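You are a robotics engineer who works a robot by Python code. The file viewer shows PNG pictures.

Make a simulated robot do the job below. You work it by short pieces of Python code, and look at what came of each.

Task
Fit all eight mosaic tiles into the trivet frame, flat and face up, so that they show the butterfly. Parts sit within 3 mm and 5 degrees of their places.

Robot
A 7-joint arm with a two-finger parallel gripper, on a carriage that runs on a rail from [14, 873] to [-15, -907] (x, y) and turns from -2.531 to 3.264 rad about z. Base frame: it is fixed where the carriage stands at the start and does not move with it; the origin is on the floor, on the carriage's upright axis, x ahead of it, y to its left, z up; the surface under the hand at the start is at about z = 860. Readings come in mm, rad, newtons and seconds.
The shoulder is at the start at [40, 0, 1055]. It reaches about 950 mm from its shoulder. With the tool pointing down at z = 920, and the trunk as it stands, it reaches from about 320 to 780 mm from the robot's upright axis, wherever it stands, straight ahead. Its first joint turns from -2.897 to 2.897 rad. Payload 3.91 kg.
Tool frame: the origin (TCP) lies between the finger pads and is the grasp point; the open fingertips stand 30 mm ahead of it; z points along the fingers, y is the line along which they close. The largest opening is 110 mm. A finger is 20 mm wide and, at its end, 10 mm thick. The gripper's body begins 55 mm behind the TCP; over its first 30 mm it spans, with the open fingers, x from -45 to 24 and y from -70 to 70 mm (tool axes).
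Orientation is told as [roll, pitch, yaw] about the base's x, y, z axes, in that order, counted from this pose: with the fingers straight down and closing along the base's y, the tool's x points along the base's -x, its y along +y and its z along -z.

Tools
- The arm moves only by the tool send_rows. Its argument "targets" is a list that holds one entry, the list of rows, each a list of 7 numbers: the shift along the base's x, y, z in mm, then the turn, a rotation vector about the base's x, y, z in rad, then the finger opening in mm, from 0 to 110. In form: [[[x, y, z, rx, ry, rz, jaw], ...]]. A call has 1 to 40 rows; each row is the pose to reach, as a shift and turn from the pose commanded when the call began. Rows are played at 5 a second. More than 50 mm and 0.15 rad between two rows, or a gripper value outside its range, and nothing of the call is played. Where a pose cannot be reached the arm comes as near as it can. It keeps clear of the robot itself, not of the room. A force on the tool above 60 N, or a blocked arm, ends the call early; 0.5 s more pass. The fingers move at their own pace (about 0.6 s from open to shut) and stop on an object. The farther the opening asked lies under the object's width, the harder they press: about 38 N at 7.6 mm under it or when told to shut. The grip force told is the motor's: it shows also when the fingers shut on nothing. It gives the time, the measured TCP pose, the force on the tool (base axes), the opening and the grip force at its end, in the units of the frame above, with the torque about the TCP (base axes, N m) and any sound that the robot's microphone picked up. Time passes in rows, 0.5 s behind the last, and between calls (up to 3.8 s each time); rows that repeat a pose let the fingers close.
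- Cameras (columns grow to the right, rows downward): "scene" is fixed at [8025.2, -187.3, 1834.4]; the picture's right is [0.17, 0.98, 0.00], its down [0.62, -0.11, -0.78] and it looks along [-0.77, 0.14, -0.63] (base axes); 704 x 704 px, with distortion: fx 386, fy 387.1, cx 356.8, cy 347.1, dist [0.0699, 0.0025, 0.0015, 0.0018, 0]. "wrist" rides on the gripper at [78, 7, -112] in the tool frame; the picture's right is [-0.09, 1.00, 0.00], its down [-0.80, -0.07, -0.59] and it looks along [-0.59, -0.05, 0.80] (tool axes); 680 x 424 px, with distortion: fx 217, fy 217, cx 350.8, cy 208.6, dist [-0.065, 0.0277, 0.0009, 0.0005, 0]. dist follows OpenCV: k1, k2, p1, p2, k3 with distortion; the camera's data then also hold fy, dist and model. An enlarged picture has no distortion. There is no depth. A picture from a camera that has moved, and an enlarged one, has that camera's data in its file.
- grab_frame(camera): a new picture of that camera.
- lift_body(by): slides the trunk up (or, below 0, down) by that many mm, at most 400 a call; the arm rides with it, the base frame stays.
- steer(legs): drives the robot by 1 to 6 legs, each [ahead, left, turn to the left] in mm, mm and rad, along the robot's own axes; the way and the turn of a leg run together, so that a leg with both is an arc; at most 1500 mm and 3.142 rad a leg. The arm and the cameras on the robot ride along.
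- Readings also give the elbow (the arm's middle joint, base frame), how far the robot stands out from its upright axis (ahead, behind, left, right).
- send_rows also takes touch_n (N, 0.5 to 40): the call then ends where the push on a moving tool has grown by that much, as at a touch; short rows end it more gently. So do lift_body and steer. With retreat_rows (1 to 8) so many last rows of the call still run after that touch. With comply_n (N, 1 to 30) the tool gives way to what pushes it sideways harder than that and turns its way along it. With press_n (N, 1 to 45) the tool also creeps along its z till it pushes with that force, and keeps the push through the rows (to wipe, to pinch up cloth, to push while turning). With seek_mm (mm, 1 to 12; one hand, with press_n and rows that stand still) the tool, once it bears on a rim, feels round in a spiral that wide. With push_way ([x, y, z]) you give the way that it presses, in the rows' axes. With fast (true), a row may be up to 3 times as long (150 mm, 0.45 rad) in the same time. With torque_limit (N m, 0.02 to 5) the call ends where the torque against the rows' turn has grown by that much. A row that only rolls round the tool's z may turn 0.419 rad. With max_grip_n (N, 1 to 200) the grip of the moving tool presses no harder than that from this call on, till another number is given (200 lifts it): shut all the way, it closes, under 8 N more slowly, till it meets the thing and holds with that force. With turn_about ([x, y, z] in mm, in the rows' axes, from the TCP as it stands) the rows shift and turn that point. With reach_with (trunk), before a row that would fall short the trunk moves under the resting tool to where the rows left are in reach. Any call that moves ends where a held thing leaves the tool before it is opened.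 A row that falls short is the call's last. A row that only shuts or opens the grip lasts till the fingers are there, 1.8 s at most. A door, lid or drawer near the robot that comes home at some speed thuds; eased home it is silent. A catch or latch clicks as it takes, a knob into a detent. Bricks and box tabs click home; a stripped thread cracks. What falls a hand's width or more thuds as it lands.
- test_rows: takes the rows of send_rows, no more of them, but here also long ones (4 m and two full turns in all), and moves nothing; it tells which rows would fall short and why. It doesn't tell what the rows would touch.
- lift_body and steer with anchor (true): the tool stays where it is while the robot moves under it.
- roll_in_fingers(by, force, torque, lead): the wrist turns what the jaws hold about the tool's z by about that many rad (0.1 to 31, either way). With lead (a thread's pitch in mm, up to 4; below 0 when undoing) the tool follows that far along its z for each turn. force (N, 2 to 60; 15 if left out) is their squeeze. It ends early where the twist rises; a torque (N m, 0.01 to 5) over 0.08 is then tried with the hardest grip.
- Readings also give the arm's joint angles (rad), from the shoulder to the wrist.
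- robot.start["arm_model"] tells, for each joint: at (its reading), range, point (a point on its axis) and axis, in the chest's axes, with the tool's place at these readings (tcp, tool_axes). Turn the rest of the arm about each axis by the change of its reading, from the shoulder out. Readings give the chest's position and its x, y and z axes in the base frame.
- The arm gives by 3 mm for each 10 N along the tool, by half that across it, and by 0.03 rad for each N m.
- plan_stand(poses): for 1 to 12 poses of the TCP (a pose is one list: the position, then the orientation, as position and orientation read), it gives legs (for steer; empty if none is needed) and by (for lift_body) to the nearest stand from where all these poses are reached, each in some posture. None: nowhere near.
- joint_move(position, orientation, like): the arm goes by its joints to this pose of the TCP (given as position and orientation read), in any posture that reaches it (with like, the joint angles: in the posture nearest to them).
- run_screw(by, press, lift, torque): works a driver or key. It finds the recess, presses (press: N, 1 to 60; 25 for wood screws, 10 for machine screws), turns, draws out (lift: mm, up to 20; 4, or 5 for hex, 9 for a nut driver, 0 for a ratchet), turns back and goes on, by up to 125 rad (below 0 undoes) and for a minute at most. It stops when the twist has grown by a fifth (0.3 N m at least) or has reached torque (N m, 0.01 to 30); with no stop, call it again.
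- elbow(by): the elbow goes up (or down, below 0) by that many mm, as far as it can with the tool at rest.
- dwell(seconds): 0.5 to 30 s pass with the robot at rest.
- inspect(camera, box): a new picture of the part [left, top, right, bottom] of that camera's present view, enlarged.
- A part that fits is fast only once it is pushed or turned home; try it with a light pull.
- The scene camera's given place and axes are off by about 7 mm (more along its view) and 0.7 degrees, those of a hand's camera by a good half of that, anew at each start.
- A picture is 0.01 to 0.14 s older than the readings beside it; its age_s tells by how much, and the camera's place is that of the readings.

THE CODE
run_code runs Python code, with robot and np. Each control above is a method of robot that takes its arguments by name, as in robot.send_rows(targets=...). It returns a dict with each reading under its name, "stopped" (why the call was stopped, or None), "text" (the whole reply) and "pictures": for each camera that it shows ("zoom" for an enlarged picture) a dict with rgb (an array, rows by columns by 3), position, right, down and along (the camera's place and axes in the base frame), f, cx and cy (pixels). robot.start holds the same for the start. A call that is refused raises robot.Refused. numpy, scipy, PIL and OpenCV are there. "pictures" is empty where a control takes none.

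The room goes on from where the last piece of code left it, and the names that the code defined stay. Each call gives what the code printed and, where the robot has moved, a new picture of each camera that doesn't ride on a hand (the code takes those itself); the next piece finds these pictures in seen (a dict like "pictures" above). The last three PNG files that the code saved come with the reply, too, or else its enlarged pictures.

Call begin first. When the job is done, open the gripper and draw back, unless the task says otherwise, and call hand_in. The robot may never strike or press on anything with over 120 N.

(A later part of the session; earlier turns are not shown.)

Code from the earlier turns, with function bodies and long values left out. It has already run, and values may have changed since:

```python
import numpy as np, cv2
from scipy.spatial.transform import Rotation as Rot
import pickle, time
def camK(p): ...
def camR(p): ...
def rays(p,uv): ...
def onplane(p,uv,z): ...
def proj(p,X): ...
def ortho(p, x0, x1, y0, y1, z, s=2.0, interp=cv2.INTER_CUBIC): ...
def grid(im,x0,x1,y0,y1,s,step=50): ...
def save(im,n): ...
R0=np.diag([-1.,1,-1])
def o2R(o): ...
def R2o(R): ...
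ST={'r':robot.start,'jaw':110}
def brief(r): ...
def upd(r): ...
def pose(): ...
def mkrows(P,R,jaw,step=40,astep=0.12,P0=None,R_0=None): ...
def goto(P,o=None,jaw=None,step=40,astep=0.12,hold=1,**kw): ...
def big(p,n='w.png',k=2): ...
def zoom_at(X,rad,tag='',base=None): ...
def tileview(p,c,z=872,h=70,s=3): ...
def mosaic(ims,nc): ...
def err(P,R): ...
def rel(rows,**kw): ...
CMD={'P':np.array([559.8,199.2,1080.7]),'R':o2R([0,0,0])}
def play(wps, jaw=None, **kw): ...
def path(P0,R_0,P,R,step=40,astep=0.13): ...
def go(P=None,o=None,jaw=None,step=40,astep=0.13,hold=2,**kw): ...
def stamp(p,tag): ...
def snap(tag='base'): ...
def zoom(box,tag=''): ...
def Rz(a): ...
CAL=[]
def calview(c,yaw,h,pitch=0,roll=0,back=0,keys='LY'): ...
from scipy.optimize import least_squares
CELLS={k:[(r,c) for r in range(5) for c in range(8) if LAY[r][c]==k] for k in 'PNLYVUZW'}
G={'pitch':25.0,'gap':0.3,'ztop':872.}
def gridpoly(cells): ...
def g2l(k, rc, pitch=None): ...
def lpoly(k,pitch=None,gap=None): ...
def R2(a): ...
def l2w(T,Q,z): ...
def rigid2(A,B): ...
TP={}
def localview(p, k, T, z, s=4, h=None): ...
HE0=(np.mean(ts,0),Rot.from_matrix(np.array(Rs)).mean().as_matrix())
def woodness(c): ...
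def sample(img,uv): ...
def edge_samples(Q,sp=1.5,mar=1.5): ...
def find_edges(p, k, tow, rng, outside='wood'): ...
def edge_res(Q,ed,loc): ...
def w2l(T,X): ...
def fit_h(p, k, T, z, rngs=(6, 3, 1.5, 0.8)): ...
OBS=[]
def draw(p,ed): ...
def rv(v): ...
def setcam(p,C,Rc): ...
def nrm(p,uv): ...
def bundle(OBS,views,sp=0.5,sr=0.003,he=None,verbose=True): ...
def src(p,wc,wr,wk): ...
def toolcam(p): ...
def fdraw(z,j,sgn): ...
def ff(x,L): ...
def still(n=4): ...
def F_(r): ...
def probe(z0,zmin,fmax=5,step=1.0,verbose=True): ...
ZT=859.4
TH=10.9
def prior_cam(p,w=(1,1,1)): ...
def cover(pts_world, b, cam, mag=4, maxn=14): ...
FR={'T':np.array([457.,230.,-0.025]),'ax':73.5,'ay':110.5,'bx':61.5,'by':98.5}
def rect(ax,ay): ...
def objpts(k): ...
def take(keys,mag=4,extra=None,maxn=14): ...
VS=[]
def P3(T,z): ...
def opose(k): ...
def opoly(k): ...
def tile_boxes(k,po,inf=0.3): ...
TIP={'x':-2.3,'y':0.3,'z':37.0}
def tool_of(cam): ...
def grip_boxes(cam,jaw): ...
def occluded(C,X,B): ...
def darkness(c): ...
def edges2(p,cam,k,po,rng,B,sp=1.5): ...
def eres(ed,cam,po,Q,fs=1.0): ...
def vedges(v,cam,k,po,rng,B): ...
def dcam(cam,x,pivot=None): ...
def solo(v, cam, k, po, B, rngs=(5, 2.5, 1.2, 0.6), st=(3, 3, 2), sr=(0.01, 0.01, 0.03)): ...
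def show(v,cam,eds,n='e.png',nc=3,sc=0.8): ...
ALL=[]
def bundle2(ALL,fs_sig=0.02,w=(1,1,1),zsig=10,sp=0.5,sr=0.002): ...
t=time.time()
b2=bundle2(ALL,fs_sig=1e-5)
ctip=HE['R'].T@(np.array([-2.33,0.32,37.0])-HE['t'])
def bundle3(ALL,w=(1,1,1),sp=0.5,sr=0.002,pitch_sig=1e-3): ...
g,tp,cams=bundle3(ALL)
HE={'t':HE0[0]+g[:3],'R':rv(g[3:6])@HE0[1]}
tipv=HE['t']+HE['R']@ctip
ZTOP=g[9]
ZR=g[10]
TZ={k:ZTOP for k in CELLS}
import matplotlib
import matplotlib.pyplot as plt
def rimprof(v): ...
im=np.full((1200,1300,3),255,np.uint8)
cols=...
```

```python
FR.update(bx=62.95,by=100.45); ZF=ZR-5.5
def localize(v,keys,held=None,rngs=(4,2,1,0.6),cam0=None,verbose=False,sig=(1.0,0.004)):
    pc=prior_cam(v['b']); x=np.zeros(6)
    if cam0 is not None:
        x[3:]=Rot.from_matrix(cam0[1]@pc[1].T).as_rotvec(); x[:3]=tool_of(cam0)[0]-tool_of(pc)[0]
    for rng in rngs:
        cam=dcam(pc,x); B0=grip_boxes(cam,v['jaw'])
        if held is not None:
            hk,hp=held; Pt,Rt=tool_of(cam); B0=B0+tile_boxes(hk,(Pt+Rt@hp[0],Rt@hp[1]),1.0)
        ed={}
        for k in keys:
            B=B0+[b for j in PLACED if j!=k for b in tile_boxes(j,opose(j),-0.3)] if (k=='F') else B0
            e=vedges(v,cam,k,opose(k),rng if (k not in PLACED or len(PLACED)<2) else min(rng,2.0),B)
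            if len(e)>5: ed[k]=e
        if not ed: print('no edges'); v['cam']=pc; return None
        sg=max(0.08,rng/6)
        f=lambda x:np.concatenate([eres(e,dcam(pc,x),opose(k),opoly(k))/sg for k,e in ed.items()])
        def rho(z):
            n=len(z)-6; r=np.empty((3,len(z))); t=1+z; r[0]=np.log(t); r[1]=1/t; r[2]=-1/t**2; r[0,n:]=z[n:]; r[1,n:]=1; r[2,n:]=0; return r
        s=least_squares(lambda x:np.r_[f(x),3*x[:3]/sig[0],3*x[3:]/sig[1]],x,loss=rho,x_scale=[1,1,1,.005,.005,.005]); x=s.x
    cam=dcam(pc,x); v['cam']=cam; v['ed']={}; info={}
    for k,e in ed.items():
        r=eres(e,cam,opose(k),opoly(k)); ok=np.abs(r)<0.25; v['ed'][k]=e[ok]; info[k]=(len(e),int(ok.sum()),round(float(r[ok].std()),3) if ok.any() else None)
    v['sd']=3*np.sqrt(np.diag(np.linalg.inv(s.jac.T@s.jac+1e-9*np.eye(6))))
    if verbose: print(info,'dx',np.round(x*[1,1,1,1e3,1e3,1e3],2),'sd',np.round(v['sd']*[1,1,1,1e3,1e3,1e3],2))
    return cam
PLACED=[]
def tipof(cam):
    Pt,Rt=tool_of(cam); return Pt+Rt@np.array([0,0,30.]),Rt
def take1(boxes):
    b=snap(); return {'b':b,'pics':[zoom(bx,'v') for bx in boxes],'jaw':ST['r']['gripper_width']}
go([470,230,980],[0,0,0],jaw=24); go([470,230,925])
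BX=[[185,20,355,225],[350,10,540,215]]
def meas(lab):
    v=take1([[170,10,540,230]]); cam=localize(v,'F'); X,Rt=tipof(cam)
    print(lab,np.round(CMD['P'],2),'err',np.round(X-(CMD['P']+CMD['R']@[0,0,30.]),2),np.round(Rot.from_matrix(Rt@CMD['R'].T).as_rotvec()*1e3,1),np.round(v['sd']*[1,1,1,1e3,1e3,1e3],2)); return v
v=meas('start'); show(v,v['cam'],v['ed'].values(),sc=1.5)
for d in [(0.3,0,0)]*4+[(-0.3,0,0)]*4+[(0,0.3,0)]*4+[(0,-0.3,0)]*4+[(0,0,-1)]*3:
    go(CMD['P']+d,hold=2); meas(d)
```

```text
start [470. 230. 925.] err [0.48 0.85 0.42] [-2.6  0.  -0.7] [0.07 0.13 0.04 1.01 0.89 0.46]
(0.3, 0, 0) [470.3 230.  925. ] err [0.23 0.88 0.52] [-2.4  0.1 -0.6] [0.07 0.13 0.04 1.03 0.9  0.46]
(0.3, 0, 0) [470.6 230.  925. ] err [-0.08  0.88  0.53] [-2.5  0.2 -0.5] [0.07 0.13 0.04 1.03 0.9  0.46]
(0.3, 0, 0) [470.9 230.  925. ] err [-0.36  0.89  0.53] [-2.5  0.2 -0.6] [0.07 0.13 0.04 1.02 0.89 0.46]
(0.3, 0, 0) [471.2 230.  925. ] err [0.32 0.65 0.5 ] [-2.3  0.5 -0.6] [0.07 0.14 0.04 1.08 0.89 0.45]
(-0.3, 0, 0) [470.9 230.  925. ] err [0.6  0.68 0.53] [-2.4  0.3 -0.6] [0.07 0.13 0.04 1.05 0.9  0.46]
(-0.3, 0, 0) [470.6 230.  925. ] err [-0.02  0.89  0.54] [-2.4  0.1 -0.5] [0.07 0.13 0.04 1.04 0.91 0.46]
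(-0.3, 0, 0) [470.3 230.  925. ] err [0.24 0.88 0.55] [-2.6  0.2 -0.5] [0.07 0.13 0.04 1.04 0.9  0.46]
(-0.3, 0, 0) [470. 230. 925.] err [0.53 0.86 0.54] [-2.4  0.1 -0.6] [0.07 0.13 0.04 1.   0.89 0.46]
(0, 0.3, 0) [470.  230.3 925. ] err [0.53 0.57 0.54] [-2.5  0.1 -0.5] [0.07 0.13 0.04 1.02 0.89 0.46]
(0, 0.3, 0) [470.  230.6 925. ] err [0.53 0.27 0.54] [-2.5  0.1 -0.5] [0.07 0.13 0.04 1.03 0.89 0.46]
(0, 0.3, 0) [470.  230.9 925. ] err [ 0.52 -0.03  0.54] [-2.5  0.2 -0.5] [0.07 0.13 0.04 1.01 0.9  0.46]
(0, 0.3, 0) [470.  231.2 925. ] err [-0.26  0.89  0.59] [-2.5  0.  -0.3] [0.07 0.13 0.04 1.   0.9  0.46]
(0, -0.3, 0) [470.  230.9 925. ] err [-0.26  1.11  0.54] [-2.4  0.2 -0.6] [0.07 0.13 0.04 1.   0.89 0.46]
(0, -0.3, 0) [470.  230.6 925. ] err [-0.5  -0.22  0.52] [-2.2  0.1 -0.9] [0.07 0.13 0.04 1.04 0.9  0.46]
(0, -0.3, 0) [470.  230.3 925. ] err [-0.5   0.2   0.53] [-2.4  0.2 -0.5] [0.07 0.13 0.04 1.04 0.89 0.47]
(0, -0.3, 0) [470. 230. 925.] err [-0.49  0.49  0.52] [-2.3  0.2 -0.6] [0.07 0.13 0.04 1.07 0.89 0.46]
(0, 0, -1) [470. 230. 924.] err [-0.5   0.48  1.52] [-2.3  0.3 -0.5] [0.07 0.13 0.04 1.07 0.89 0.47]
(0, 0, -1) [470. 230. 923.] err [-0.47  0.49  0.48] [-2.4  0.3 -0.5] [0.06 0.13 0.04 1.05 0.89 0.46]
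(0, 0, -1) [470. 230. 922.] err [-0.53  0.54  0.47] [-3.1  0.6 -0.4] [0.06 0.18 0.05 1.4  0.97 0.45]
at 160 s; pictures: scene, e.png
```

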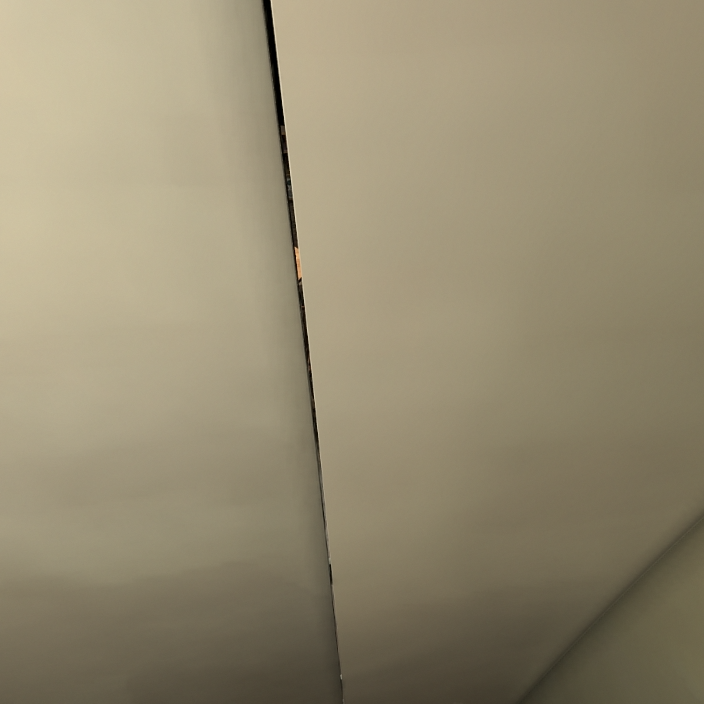

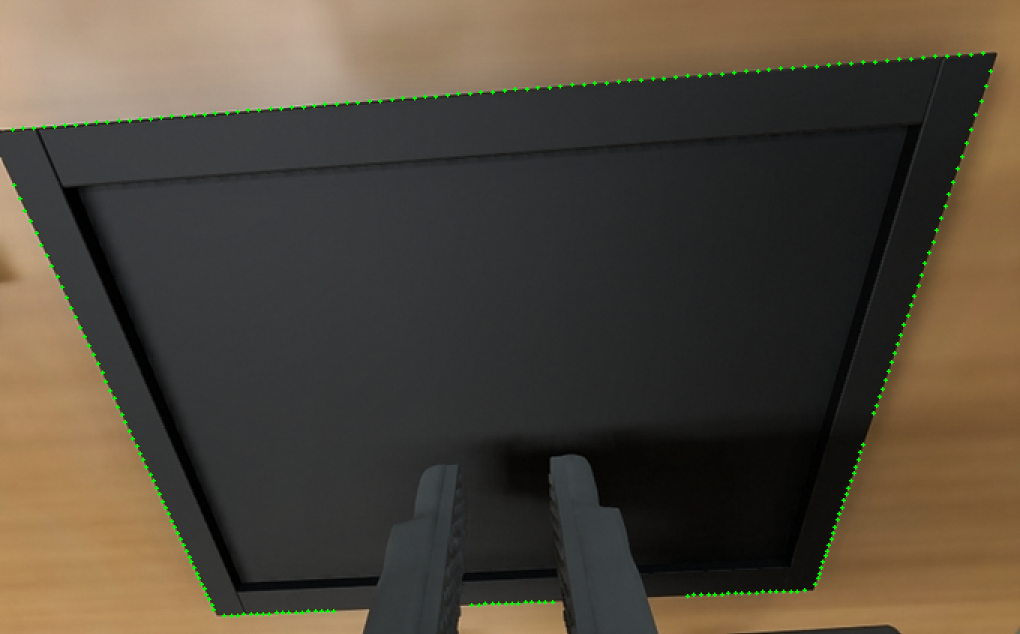

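```python
def reapp(P,R=None,ex=(3,3,4),hold=3,er=None):
    R=CMD['R'] if R is None else R; P=np.array(P,float); ex=np.array(ex,float)
    Rx=R if er is None else rv(er)@R
    return play([(P+ex,Rx)]*2+[(P,R)]*hold)
P0=np.array([470,230,925.])
for d in [(0,0,0),(0,0,0),(0.3,0,0),(0.6,0,0),(0.9,0,0),(0,0.3,0),(0,0.6,0),(0,0.9,0),(0,0,0)]:
    reapp(P0+d); meas(d)
print('descend')
for i in range(4):
    go(CMD['P']+[0,0,-3],hold=2); meas('dn')
print('yaw')
go(P0)
for a in [0,0.002,0.004,0.006,0.008,0.010,0.012]:
    go(P0,[0,0,a]); meas(a)
```

```text
(0, 0, 0) [470. 230. 925.] err [0.94 0.79 0.8 ] [-2.2 -0.1 -0.8] [0.07 0.13 0.04 1.07 0.92 0.46]
(0, 0, 0) [470. 230. 925.] err [0.26 0.54 0.61] [-2.3 -0.2 -0.8] [0.07 0.13 0.04 1.05 0.89 0.46]
(0.3, 0, 0) [470.3 230.  925. ] err [0.48 0.43 1.62] [-2.1  0.1 -0.8] [0.07 0.13 0.04 1.   0.88 0.46]
(0.6, 0, 0) [470.6 230.  925. ] err [1.18 0.31 1.66] [-2.4  0.  -0.8] [0.07 0.13 0.04 1.01 0.9  0.46]
(0.9, 0, 0) [470.9 230.  925. ] err [-0.13 -0.29  0.68] [-2.3  0.2 -0.8] [0.07 0.13 0.04 1.04 0.89 0.46]
(0, 0.3, 0) [470.  230.3 925. ] err [ 0.47 -0.45  0.73] [-2.3 -0.2 -0.9] [0.07 0.13 0.04 1.06 0.89 0.46]
(0, 0.6, 0) [470.  230.6 925. ] err [1.13 0.16 0.84] [-2.2  0.2 -0.6] [0.07 0.13 0.04 1.05 0.9  0.47]
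(0, 0.9, 0) [470.  230.9 925. ] err [0.69 0.72 0.49] [-2.3 -0.2 -0.5] [0.07 0.13 0.04 1.02 0.91 0.46]
(0, 0, 0) [470. 230. 925.] err [1.1  0.99 1.71] [-2.3  0.1 -0.5] [0.07 0.13 0.04 1.05 0.93 0.46]
descend
dn [470. 230. 922.] err [1.17 1.04 1.69] [-2.2  0.1 -0.6] [0.07 0.13 0.04 1.01 0.91 0.47]
dn [470. 230. 919.] err [0.99 0.67 1.4 ] [-3.2  1.  -0.6] [0.06 0.19 0.05 1.51 1.   0.46]
dn [470. 230. 916.] err [0.97 0.74 1.32] [-3.6  1.2 -0.5] [0.06 0.22 0.05 1.82 1.14 0.46]
dn [470. 230. 913.] err [1.01 0.54 1.37] [-1.3  0.8 -0.7] [0.06 0.43 0.05 3.54 1.18 0.5 ]
yaw
0 [470. 230. 925.] err [-0.47  0.9   0.5 ] [-2.3  0.3 -0.5] [0.07 0.14 0.04 1.07 0.92 0.47]
0.002 [470. 230. 925.] err [-0.49  0.89  0.5 ] [-2.2  0.2 -2.5] [0.07 0.13 0.04 1.05 0.9  0.47]
0.004 [470. 230. 925.] err [-0.65  0.72  1.61] [-2.2  0.4  4. ] [0.07 0.13 0.04 1.03 0.88 0.45]
0.006 [470. 230. 925.] err [0.35 0.59 1.57] [-2.3  0.6  2.3] [0.07 0.14 0.04 1.08 0.89 0.45]
0.008 [470. 230. 925.] err [ 0.21 -0.46  1.56] [-2.2  0.3  0.1] [0.07 0.14 0.04 1.07 0.89 0.46]
0.01 [470. 230. 925.] err [ 0.2  -0.39  1.57] [-2.2  0.5 -1.7] [0.07 0.13 0.04 1.06 0.92 0.47]
0.012 [470. 230. 925.] err [ 0.23 -0.4   0.54] [-2.2  0.3 -3.7] [0.07 0.13 0.04 1.06 0.89 0.46]
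at 179 s; pictures: scene, 406_zoom.png, 409_zoom.png, 412_zoom.png
```

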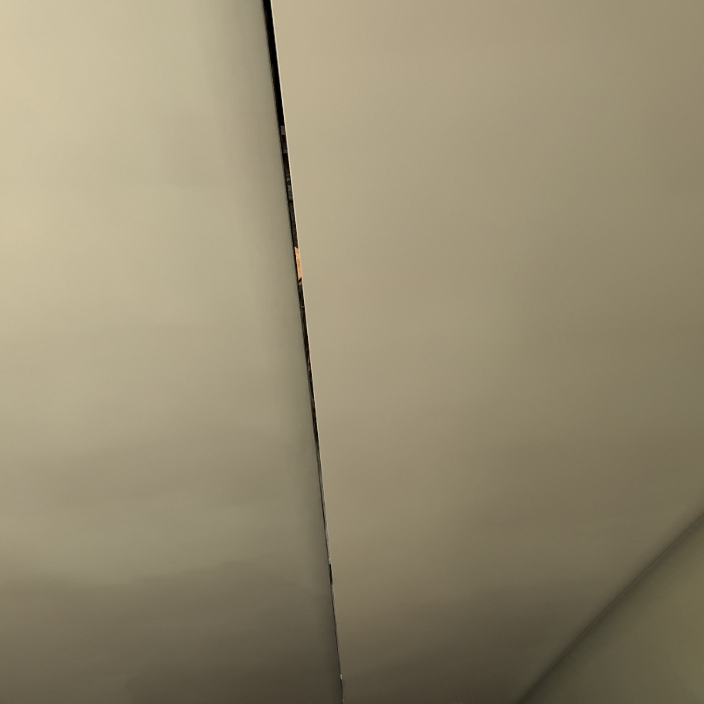

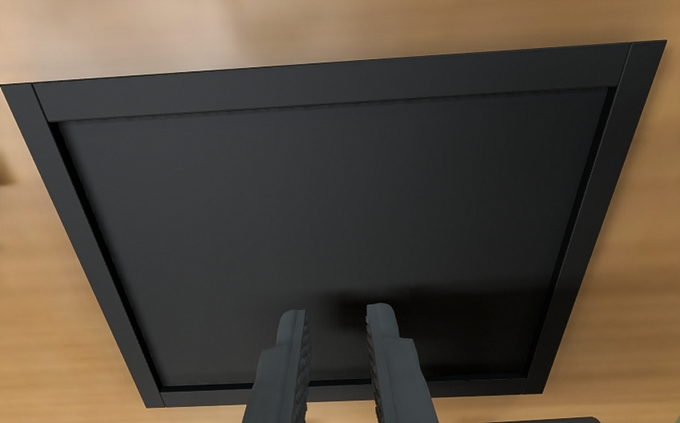

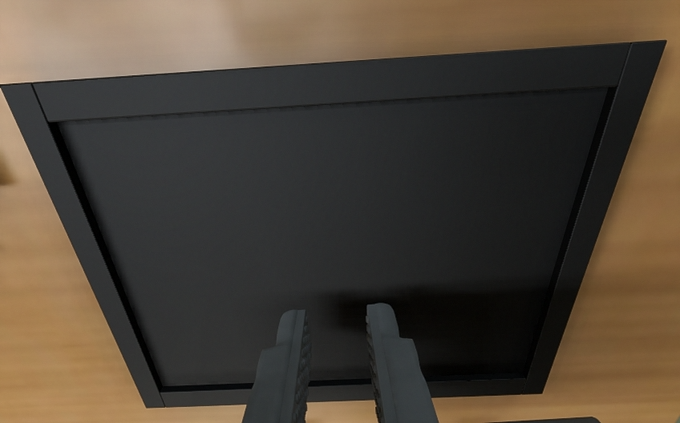

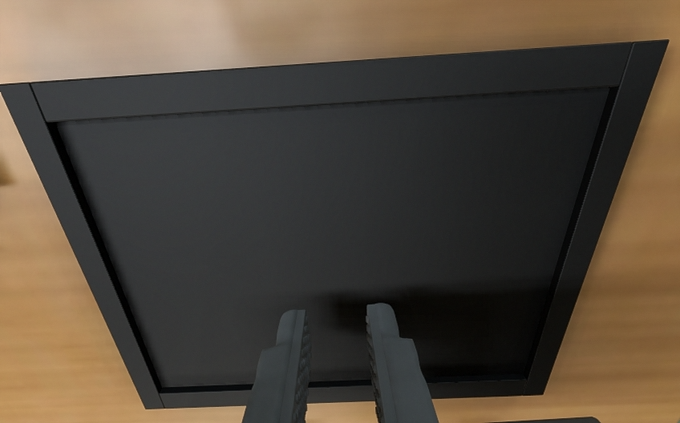

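```python
def lsq_rob(fr,fp,x,xs):
    npri=len(fp(x))
    def rho(z):
        n=len(z)-npri; r=np.empty((3,len(z))); t=1+z; r[0]=np.log(t); r[1]=1/t; r[2]=-1/t**2; r[0,n:]=z[n:]; r[1,n:]=1; r[2,n:]=0; return r
    return least_squares(lambda x:np.r_[fr(x),fp(x)],x,loss=rho,x_scale=xs)
def solo(v,cam,k,po,B,rngs=(5,2.5,1.2,0.6),st=(3,3,1.5),sr=(0.004,0.004,0.03)):
    x=np.zeros(7); mk=lambda x:(po[0]+x[:3],rv(x[3:6])@po[1]); Q=lambda x:(opoly(k) if k=='F' else lpoly(k,gap=G['gap']+x[6]))
    for rng in rngs:
        ed=vedges(v,cam,k,mk(x),rng,B)
        if len(ed)<25: return None
        sg=max(0.08,rng/6); w=3 if rng<1.5 else 2
        s=lsq_rob(lambda x:eres(ed,cam,mk(x),Q(x))/sg,lambda x:w*np.r_[x[:3]/st,x[3:6]/sr,x[6]/0.03],x,[1,1,1,.01,.01,.01,.1]); x=s.x
    r=eres(ed,cam,mk(x),Q(x)); ok=np.abs(r)<0.3
    sd=3*np.sqrt(np.diag(np.linalg.inv(s.jac.T@s.jac)))
    return mk(x),ed[ok],r[ok],x,len(ed),sd
def wrap(a): return (a+np.pi)%(2*np.pi)-np.pi
def yaw_of(R): return np.arctan2(R[1,0],R[0,0])
def boxfor(pts,b,cam,mar=10):
    uv=proj(setcam(b,*cam),pts); uv=uv[(uv[:,1]<255)&(uv[:,1]>-50)&(uv[:,0]>-50)&(uv[:,0]<730)]
    l,t=uv.min(0)-mar; r,bt=uv.max(0)+mar
    return [max(0,l),max(0,t),min(680,r),min(424,bt)]
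def see_tile(k,rngs=(5,2.5,1.2,0.6),mag=3.5):
    v=take(k,mag); cam=v['cam']
    o=solo(v,cam,k,opose(k),grip_boxes(cam,v['jaw']),rngs=rngs); po=o[0]; v['ed']={k:o[1]}
    TP[k]=np.array([*po[0][:2],yaw_of(po[1])]); v['po']=po
    tip,Rt=tipof(cam); loc=(tip-po[0])@po[1]; gl=g2l(k,GR[k][0])
    dyaw=wrap(yaw_of(po[1].T@Rt@R0.T)-GR[k][1])
    v['e']=np.r_[loc[:2]-gl,loc[2]]; v['dyaw']=dyaw
    print(k,'n',o[4],len(o[1]),'rms %.3f'%o[2].std(),'T',np.round(TP[k],3),'z %.2f'%po[0][2],'tip-local',np.round(v['e'],2),'dyaw %.4f'%dyaw,'tilt',np.round(o[3][3:5],4),'sdz %.2f'%o[5][2])
    return v
def correct(v,h):
    # move so that the tips are h above the tile top at the grasp point
    d=v['po'][1]@(np.array([0,0,h])-v['e']); return CMD['P']+d, Rz(-v['dyaw'])@CMD['R']
GR={'L':((0.5,6.4),np.pi/2,24.3)}
def above(k,h=45,extra=16):
    g,phi,w=GR[k]; X=l2w(TP[k],g2l(k,g),TZ[k]+30+h)[0]; yaw=wrap(TP[k][2]+phi)
    P=CMD['P'].copy()
    if P[2]<X[2]-1: P[2]=X[2]; go(P)
    goyaw(X,yaw,jaw=w+extra)
def goyaw(X,yaw,jaw=None,step=30,astep=0.12,tilt=(0,0)):
    y0=yaw_of(CMD['R']@R0.T); P0=CMD['P'].copy(); X=np.array(X,float)
    n=int(max(1,np.ceil(np.linalg.norm(X-P0)/step),np.ceil(abs(yaw-y0)/astep)))
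    W=[(P0+(X-P0)*i/n,rv([tilt[0],tilt[1],0])@Rz(y0+(yaw-y0)*i/n)@R0) for i in range(1,n+1)]
    while len(W)>18: play(W[:16],jaw); W=W[16:]
    return play(W+[W[-1]]*2,jaw)
above('L'); v=see_tile('L')
q=setcam(v['pics'][0],*v['cam']); im=cv2.resize(q['rgb'],None,fx=2,fy=2,interpolation=cv2.INTER_CUBIC)
for th,c in [(0,(0,255,0)),(10,(255,0,0)),(12,(0,0,255))]:
    for u_ in proj(q,v['po'][0]+np.c_[edge_samples(lpoly('L'),4,0)[:,1:3],np.full(len(edge_samples(lpoly('L'),4,0)),-th)]@v['po'][1].T): cv2.circle(im,(int(round(u_[0]*2+.5)),int(round(u_[1]*2+.5))),1,c,-1)
save(im,'e.png'); big(v['b'])
```

```text
L n 294 294 rms 0.036 T [609.155 336.136   0.037] z 871.27 tip-local [ 1.05  0.65 44.14] dyaw 0.0026 tilt [ 0.0013 -0.    ] sdz 0.30
at 183 s; pictures: scene, e.png, w.png
```

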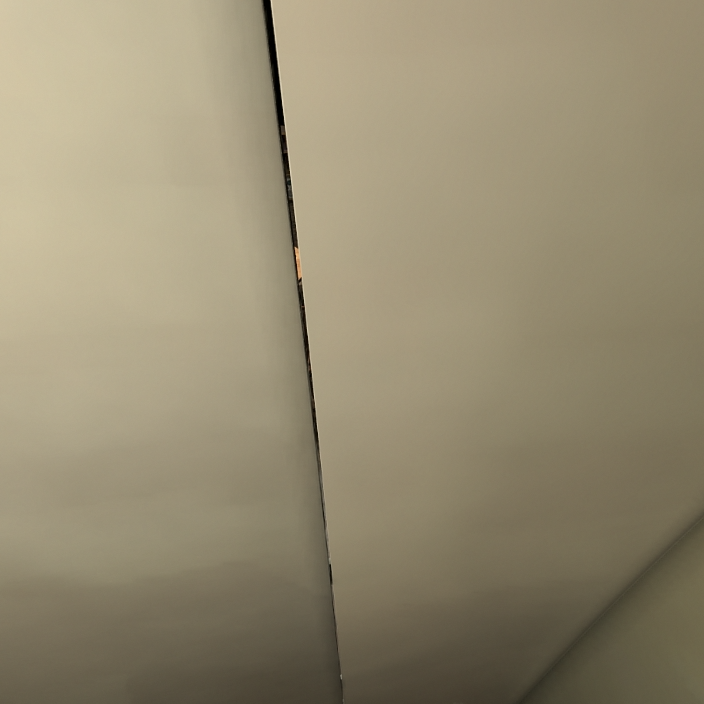

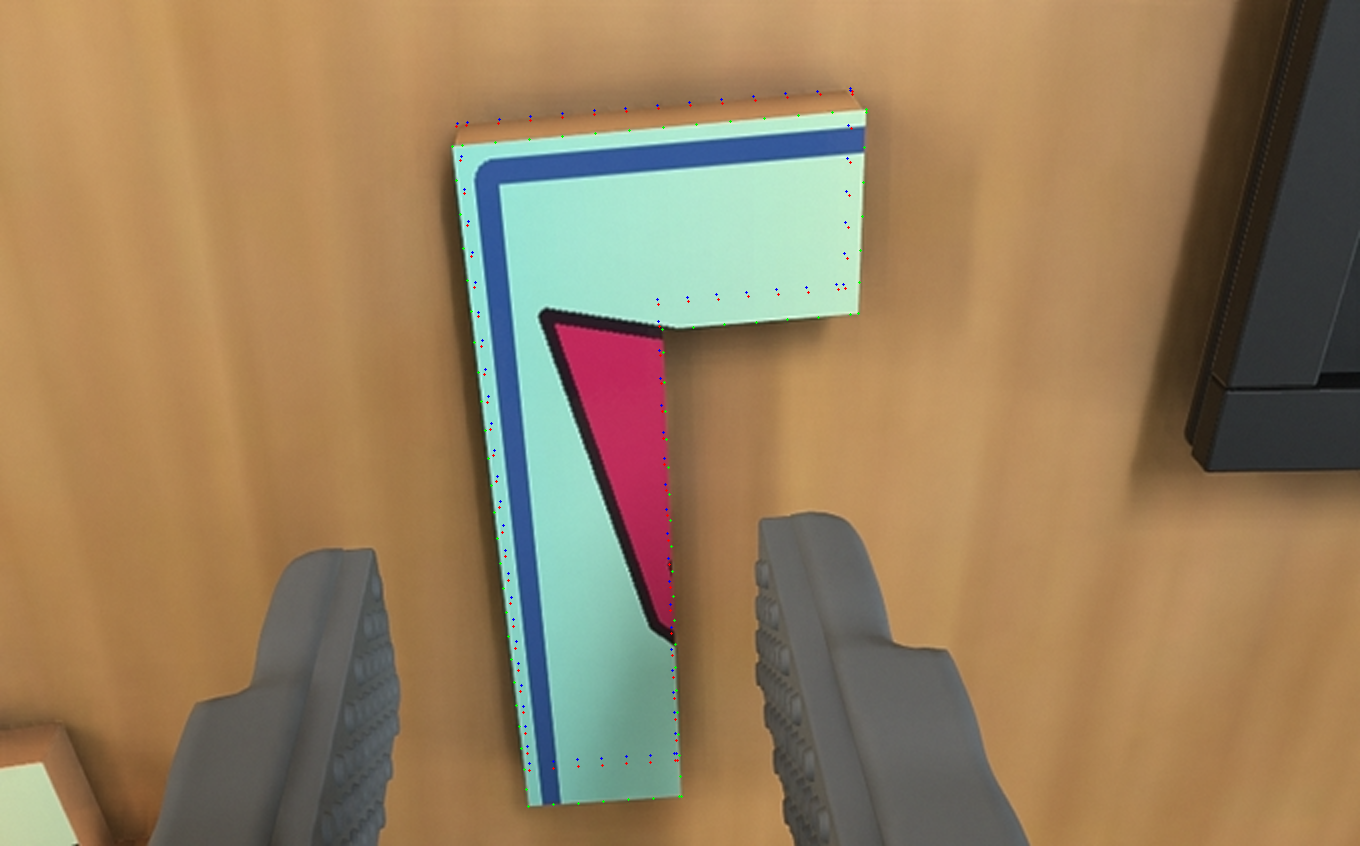

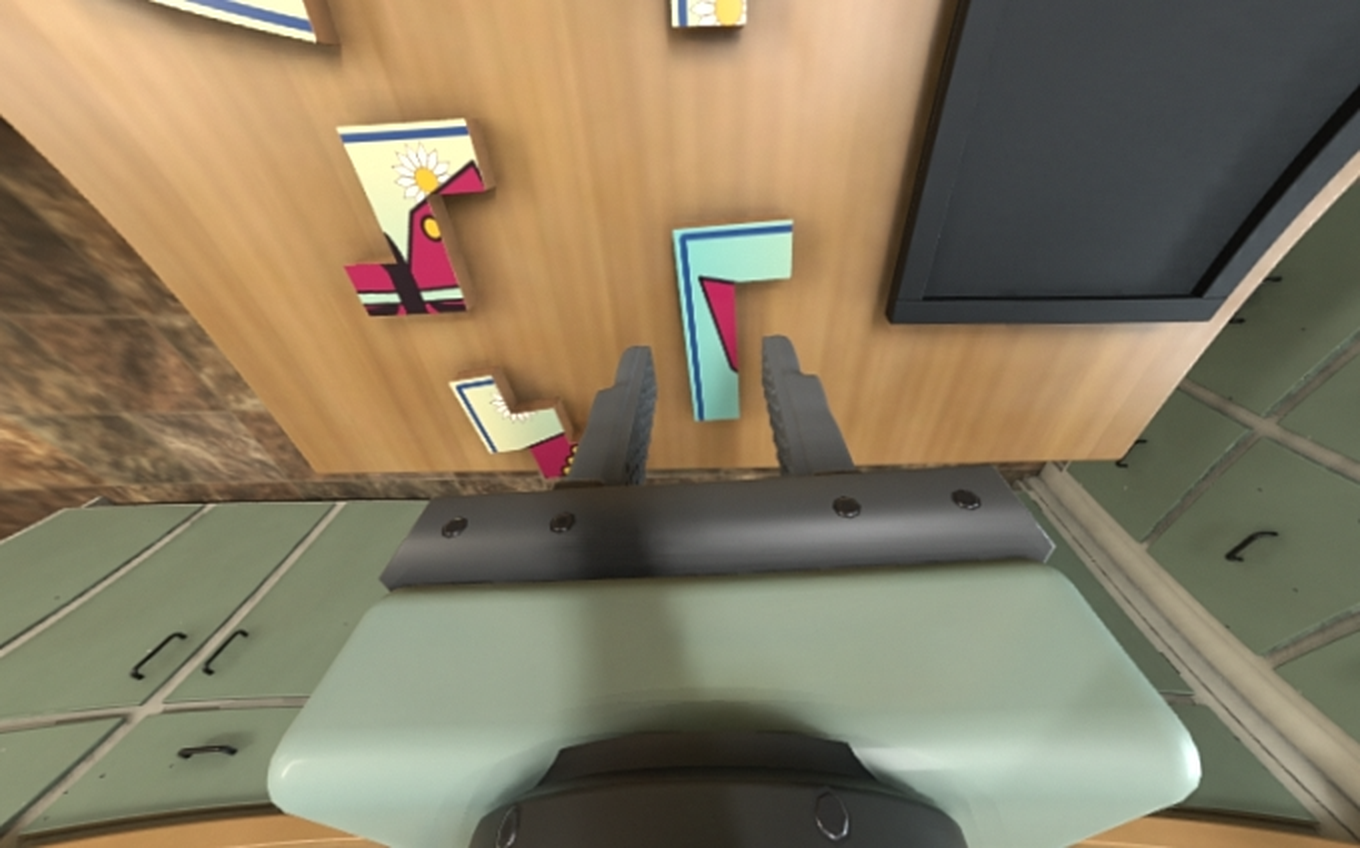

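```python
GR={'L':((0.5,6.35),-np.pi/2,24.3),'N':((2.5,7),0,49.3),'U':((4.5,5.5),np.pi/2,24.3),'Z':((3.5,3.5),-np.pi/2,74.3),'W':((4,1.5),np.pi/2,49.3),'Y':((1.5,0.5),0,24.3),'P':((1,2.2),np.pi/2,49.3),'V':((1.5,4.45),np.pi/2,24.3)}
def descend_to_grasp(k,depth=4.3):
    v=see_tile(k); P,R=correct(v,8); go(P,R,step=15)
    v=see_tile(k,rngs=(3,1.5,0.8,0.6)); P,R=correct(v,-depth)
    go([P[0],P[1],CMD['P'][2]],R); go(P,R,step=5)
    for i in range(4):
        v=see_tile(k,rngs=(3,1.5,0.8,0.6)); print('  F',ST['r']['ft_force'])
        if abs(v['e'][2]+depth)<0.6 and np.abs(v['e'][:2]).max()<1.3 and abs(v['dyaw'])<0.012: break
        P,R=correct(v,-depth); go(P,R)
    return v
above('L'); v=descend_to_grasp('L'); show(v,v['cam'],v['ed'].values(),sc=1.2)
```

```text
L n 159 159 rms 0.023 T [609.477 336.372   0.037] z 871.01 tip-local [-0.59  0.65 45.94] dyaw 0.0012 tilt [-0.0005 -0.0002] sdz 0.31
L n 195 195 rms 0.035 T [610.285 336.377   0.037] z 870.91 tip-local [-0.33 -0.77  7.15] dyaw 0.0014 tilt [-0.0006 -0.0002] sdz 0.26
L n 193 193 rms 0.027 T [609.794 336.352   0.036] z 871.11 tip-local [ 0.06  0.37 -4.07] dyaw 0.0017 tilt [-0.0006 -0.0003] sdz 0.25
  F [0.6, -0.8, 0.3]
at 192 s; pictures: scene, e.png
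```

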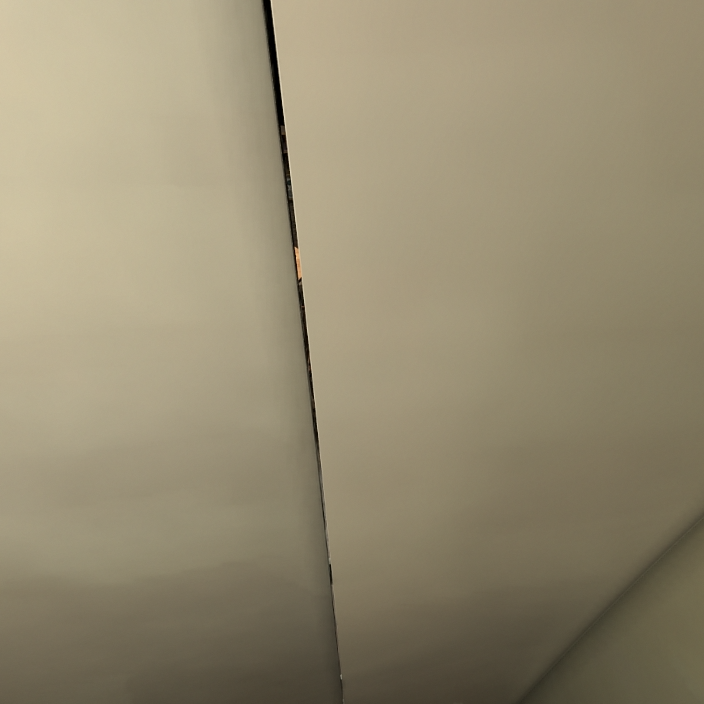

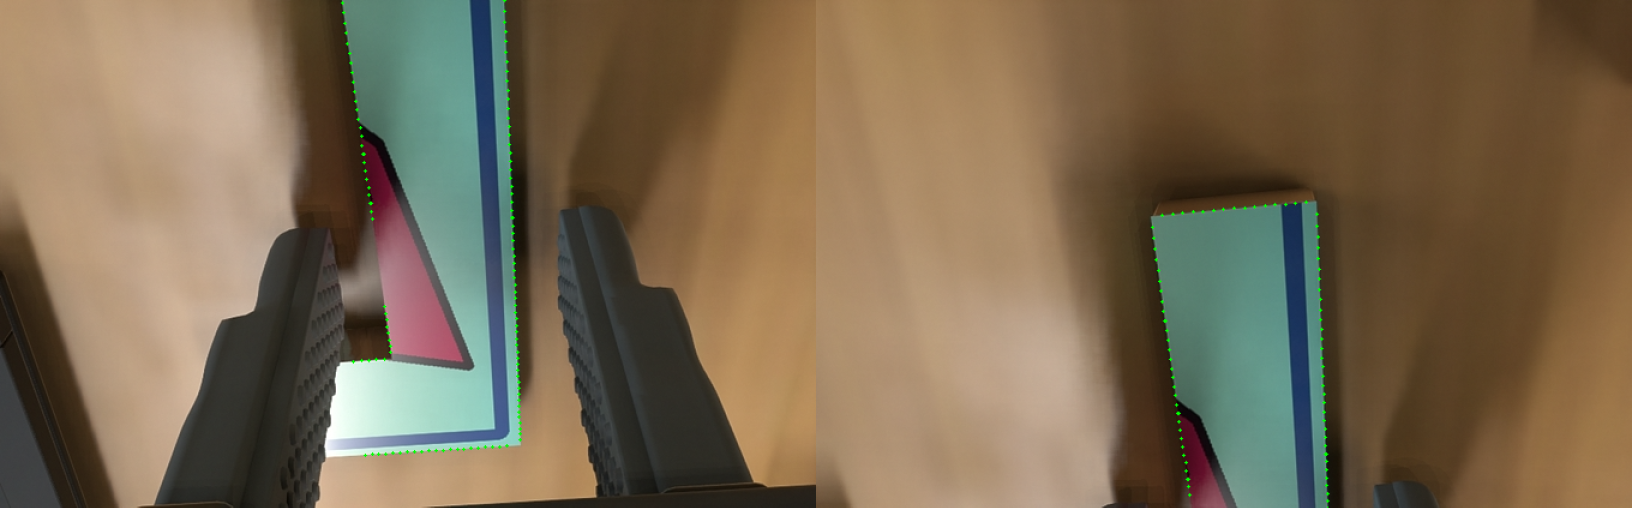

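```python
HELD={}
def TC(): return (HE['t'],HE['R'])
def heldpts(k,hp): 
    E=edge_samples(lpoly(k),4)[:,1:3]; return hp[0]+np.c_[E,np.zeros(len(E))]@hp[1].T
def fit_held(v,k,hp,rngs=(2.5,1.2,0.6),st=(2,2,1),sr=(0.015,0.015,0.03),verbose=True):
    o=solo(v,TC(),k,hp,grip_boxes(TC(),v['jaw']),rngs=rngs,st=st,sr=sr)
    if o is None: print('held fit failed'); return None
    h=o[0]; loc=(np.array([0,0,30.])-h[0])@h[1]; n=h[1][:,2]
    if verbose: print('held',k,'n',o[4],len(o[1]),'rms %.3f'%o[2].std(),'tip-local',np.round(np.r_[loc[:2]-g2l(k,GR[k][0]),loc[2]],2),'normal',np.round(n[:2],4),'dyaw %.4f'%wrap(yaw_of(h[1].T@R0.T)-GR[k][1]),'gapbias %.3f'%o[3][6],'sd',np.round(o[5][:6]*[1,1,1,1e3,1e3,1e3],2),'w',v['jaw'])
    v['hed']=o[1]; return h
def see_held(k,hp,mag=4.5,**kw):
    b=snap(); v={'b':b,'jaw':ST['r']['gripper_width']}
    v['pics']=[zoom(bx,'h') for bx in cover(heldpts(k,hp),b,TC(),mag)]
    return fit_held(v,k,hp,**kw),v
def grasp(k,v,force=18):
    Pt,Rt=tool_of(v['cam']); hp=((v['po'][0]-Pt)@Rt,Rt.T@v['po'][1])
    r=go(jaw=GR[k][2]+5,hold=2)
    r=go(jaw=0,hold=7,max_grip_n=force); print(brief(r))
    h,vv=see_held(k,hp)
    return h,vv
h,vv=grasp('L',v)
f0=F_(still(6))
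go(CMD['P']+[0,0,6],step=2); go(CMD['P']+[0,0,30],step=10); r=still(8); print(brief(r),F_(r),f0)
h2,vv=see_held('L',h); show(vv,None,[vv['hed']],sc=1.0)
```

```text
{'t': 195.3, 'pos': [614.9, 335.7, 898.1], 'o': [0.0, 0.003, -1.53], 'F': [-0.2, 0.6, -0.7], 'T': [0.02, -0.01, -0.02], 'w': 23.6, 'g': 14.7, 'stop': None}
held L n 113 113 rms 0.039 tip-local [-0.01  0.48 -4.15] normal [ 0.004 -0.001] dyaw 0.0015 gapbias 0.001 sd [0.15 0.07 0.34 9.51 4.71 1.91] w 23.6
STOP stopped in row 5: the held thing left the tool; the commanded pose is now the measured one
{'t': 201.8, 'pos': [616.1, 336.0, 933.7], 'o': [0.002, 0.002, -1.538], 'F': [-0.4, 0.7, -0.3], 'T': [-0.02, 0.0, 0.0], 'w': 0.2, 'g': 0.2, 'stop': None} [0.01 0.04 0.01] [ 0.01 -0.08  0.06]
held fit failed
Traceback (most recent call last):
  File "code25", line 25, in <module>
    h2,vv=see_held('L',h); show(vv,None,[vv['hed']],sc=1.0)
                                         ~~^^^^^^^
KeyError: 'hed'
at 202 s; pictures: scene, 439_zoom.png, 445_zoom.png, 446_zoom.png
```

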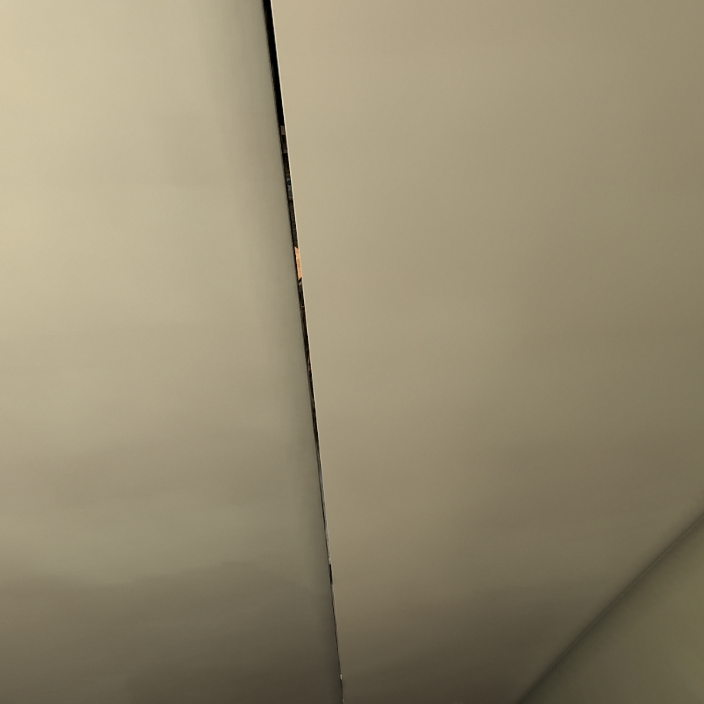

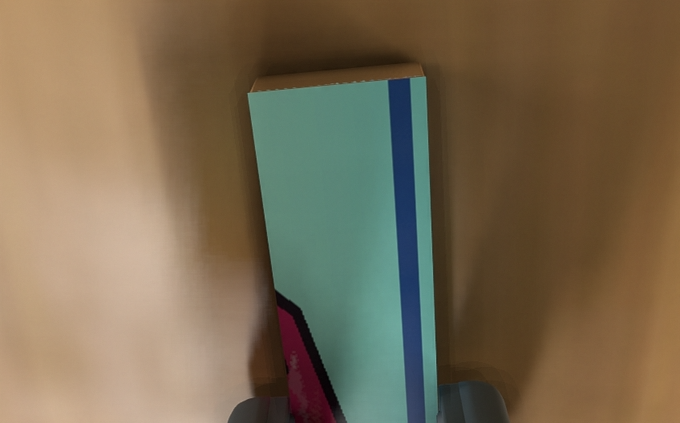

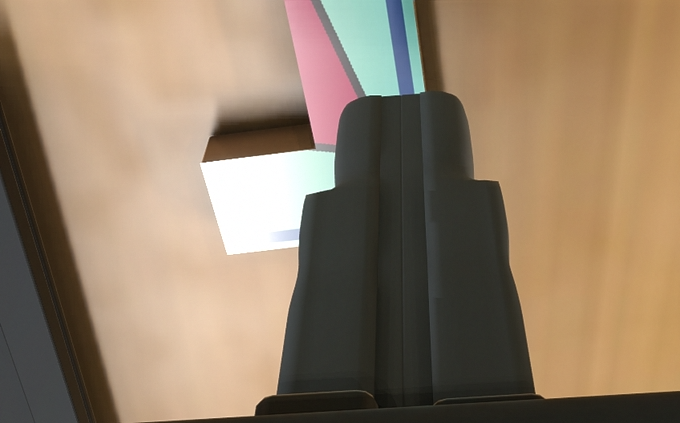

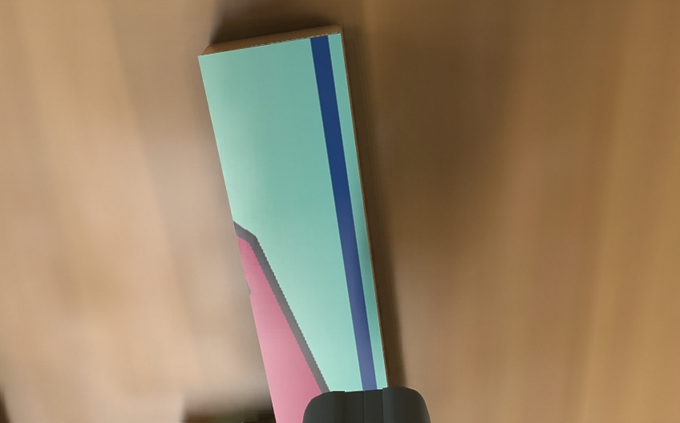

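```python
CMD['P'],CMD['R']=pose(); 
yaw=yaw_of(CMD['R']@R0.T); CMD['R']=Rz(yaw)@R0
go(CMD['P']+[0,0,15],jaw=42,hold=3)
def find_tile(k,v,span=10,aspan=0.15):
    best=None; B=grip_boxes(v['cam'],v['jaw'])
    for da in np.linspace(-aspan,aspan,5):
        for dx in (-span/2,0,span/2):
            for dy in (-span/2,0,span/2):
                o=solo(v,v['cam'],k,P3(TP[k]+[dx,dy,da],TZ[k]),B,rngs=(5,2.5,1.2),st=(6,6,1.5),sr=(.004,.004,.1))
                if o is not None and (best is None or len(o[1])>len(best[1])): best=o
    po=best[0]; TP[k]=np.array([*po[0][:2],yaw_of(po[1])]); print('found',k,TP[k],len(best[1]),best[4])
v=take('L',2.5); find_tile('L',v)
above('L'); v=descend_to_grasp('L',depth=7); show(v,v['cam'],v['ed'].values(),sc=1.0)
```

```text
found L [602.04607481 337.52522349   0.0868885 ] 103 103
L n 176 175 rms 0.035 T [601.768 336.54    0.088] z 870.80 tip-local [-0.61  1.66 44.97] dyaw -0.0004 tilt [-0.0005 -0.0001] sdz 0.30
L n 194 194 rms 0.030 T [602.678 337.256   0.088] z 871.57 tip-local [ 0.63 -1.35  7.55] dyaw -0.0008 tilt [-0.0007 -0.0001] sdz 0.26
L n 169 169 rms 0.028 T [601.97  336.693   0.088] z 871.12 tip-local [-0.74  0.84 -6.23] dyaw -0.0011 tilt [-0.0008  0.0001] sdz 0.27
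  F [1.2, -0.4, 0.3]
L n 191 191 rms 0.032 T [602.023 337.627   0.088] z 871.35 tip-local [-0.05 -0.52 -7.36] dyaw -0.0009 tilt [-0.0012  0.    ] sdz 0.24
  F [0.5, 0.3, -0.6]
at 207 s; pictures: scene, e.png
```

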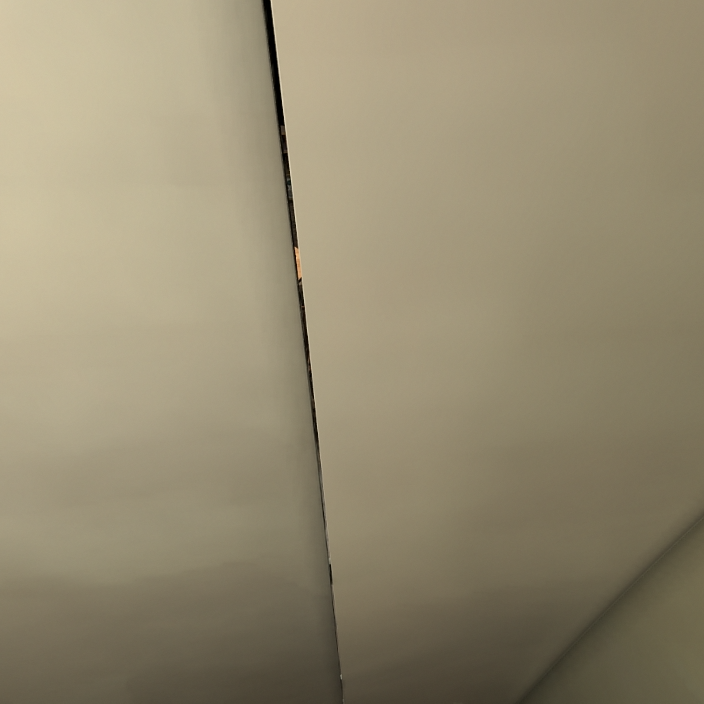

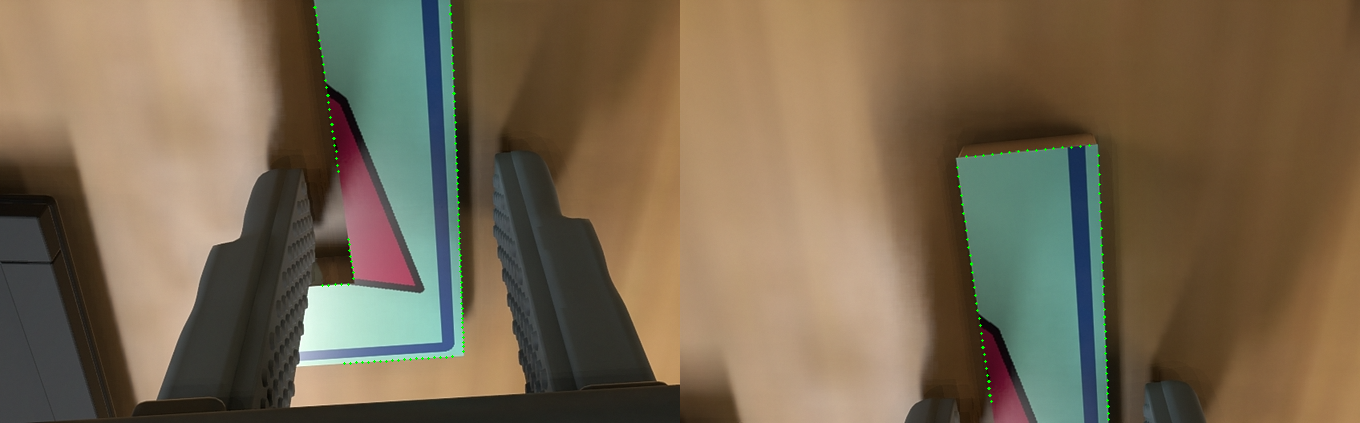

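```python
h,vv=grasp('L',v,force=15)
f0=F_(still(6)); h,vv=see_held('L',h)
for i in range(3):
    r=go(CMD['P']+[0,0,2],hold=4); print(brief(r))
    if r['stopped']: break
    h2,vv=see_held('L',h)
    if h2 is None: break
    h=h2
if 'hed' in vv: show(vv,None,[vv['hed']],sc=1.0)
```

```text
{'t': 210.4, 'pos': [607.0, 336.5, 894.2], 'o': [0.001, 0.001, -1.483], 'F': [-0.4, 0.0, 0.5], 'T': [0.0, -0.02, 0.01], 'w': 23.7, 'g': 14.8, 'stop': None}
held L n 118 118 rms 0.041 tip-local [-0.03 -0.41 -7.21] normal [0.0035 0.0003] dyaw -0.0014 gapbias 0.003 sd [0.15 0.07 0.33 9.29 4.62 2.19] w 23.7
held L n 118 118 rms 0.040 tip-local [-0.03 -0.39 -7.18] normal [0.0039 0.0003] dyaw -0.0014 gapbias 0.001 sd [0.15 0.07 0.34 9.27 4.63 2.17] w 23.7
{'t': 212.8, 'pos': [606.2, 336.1, 895.0], 'o': [0.001, 0.001, -1.483], 'F': [-0.3, -0.2, 0.4], 'T': [-0.01, 0.02, 0.0], 'w': 23.7, 'g': 14.0, 'stop': None}
held L n 119 119 rms 0.049 tip-local [-0.02 -0.41 -7.19] normal [0.0043 0.0005] dyaw -0.0013 gapbias 0.001 sd [0.16 0.07 0.34 9.3  4.72 2.12] w 23.7
{'t': 213.9, 'pos': [607.6, 336.7, 898.1], 'o': [0.001, 0.001, -1.483], 'F': [-0.3, -0.1, -0.9], 'T': [0.0, 0.0, -0.01], 'w': 23.7, 'g': 14.5, 'stop': None}
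held L n 117 117 rms 0.048 tip-local [-0.03 -0.42 -7.19] normal [0.0048 0.0006] dyaw -0.0014 gapbias 0.001 sd [0.18 0.08 0.34 9.33 4.87 2.38] w 23.7
{'t': 215.0, 'pos': [606.6, 336.3, 899.3], 'o': [0.001, 0.001, -1.483], 'F': [-0.3, 0.5, 0.0], 'T': [-0.01, 0.0, 0.04], 'w': 23.7, 'g': 14.8, 'stop': None}
held L n 118 118 rms 0.044 tip-local [-0.03 -0.5  -7.22] normal [0.0062 0.0006] dyaw -0.0016 gapbias 0.001 sd [0.22 0.08 0.34 9.4  5.15 2.44] w 23.7
at 215 s; pictures: scene, e.png
```

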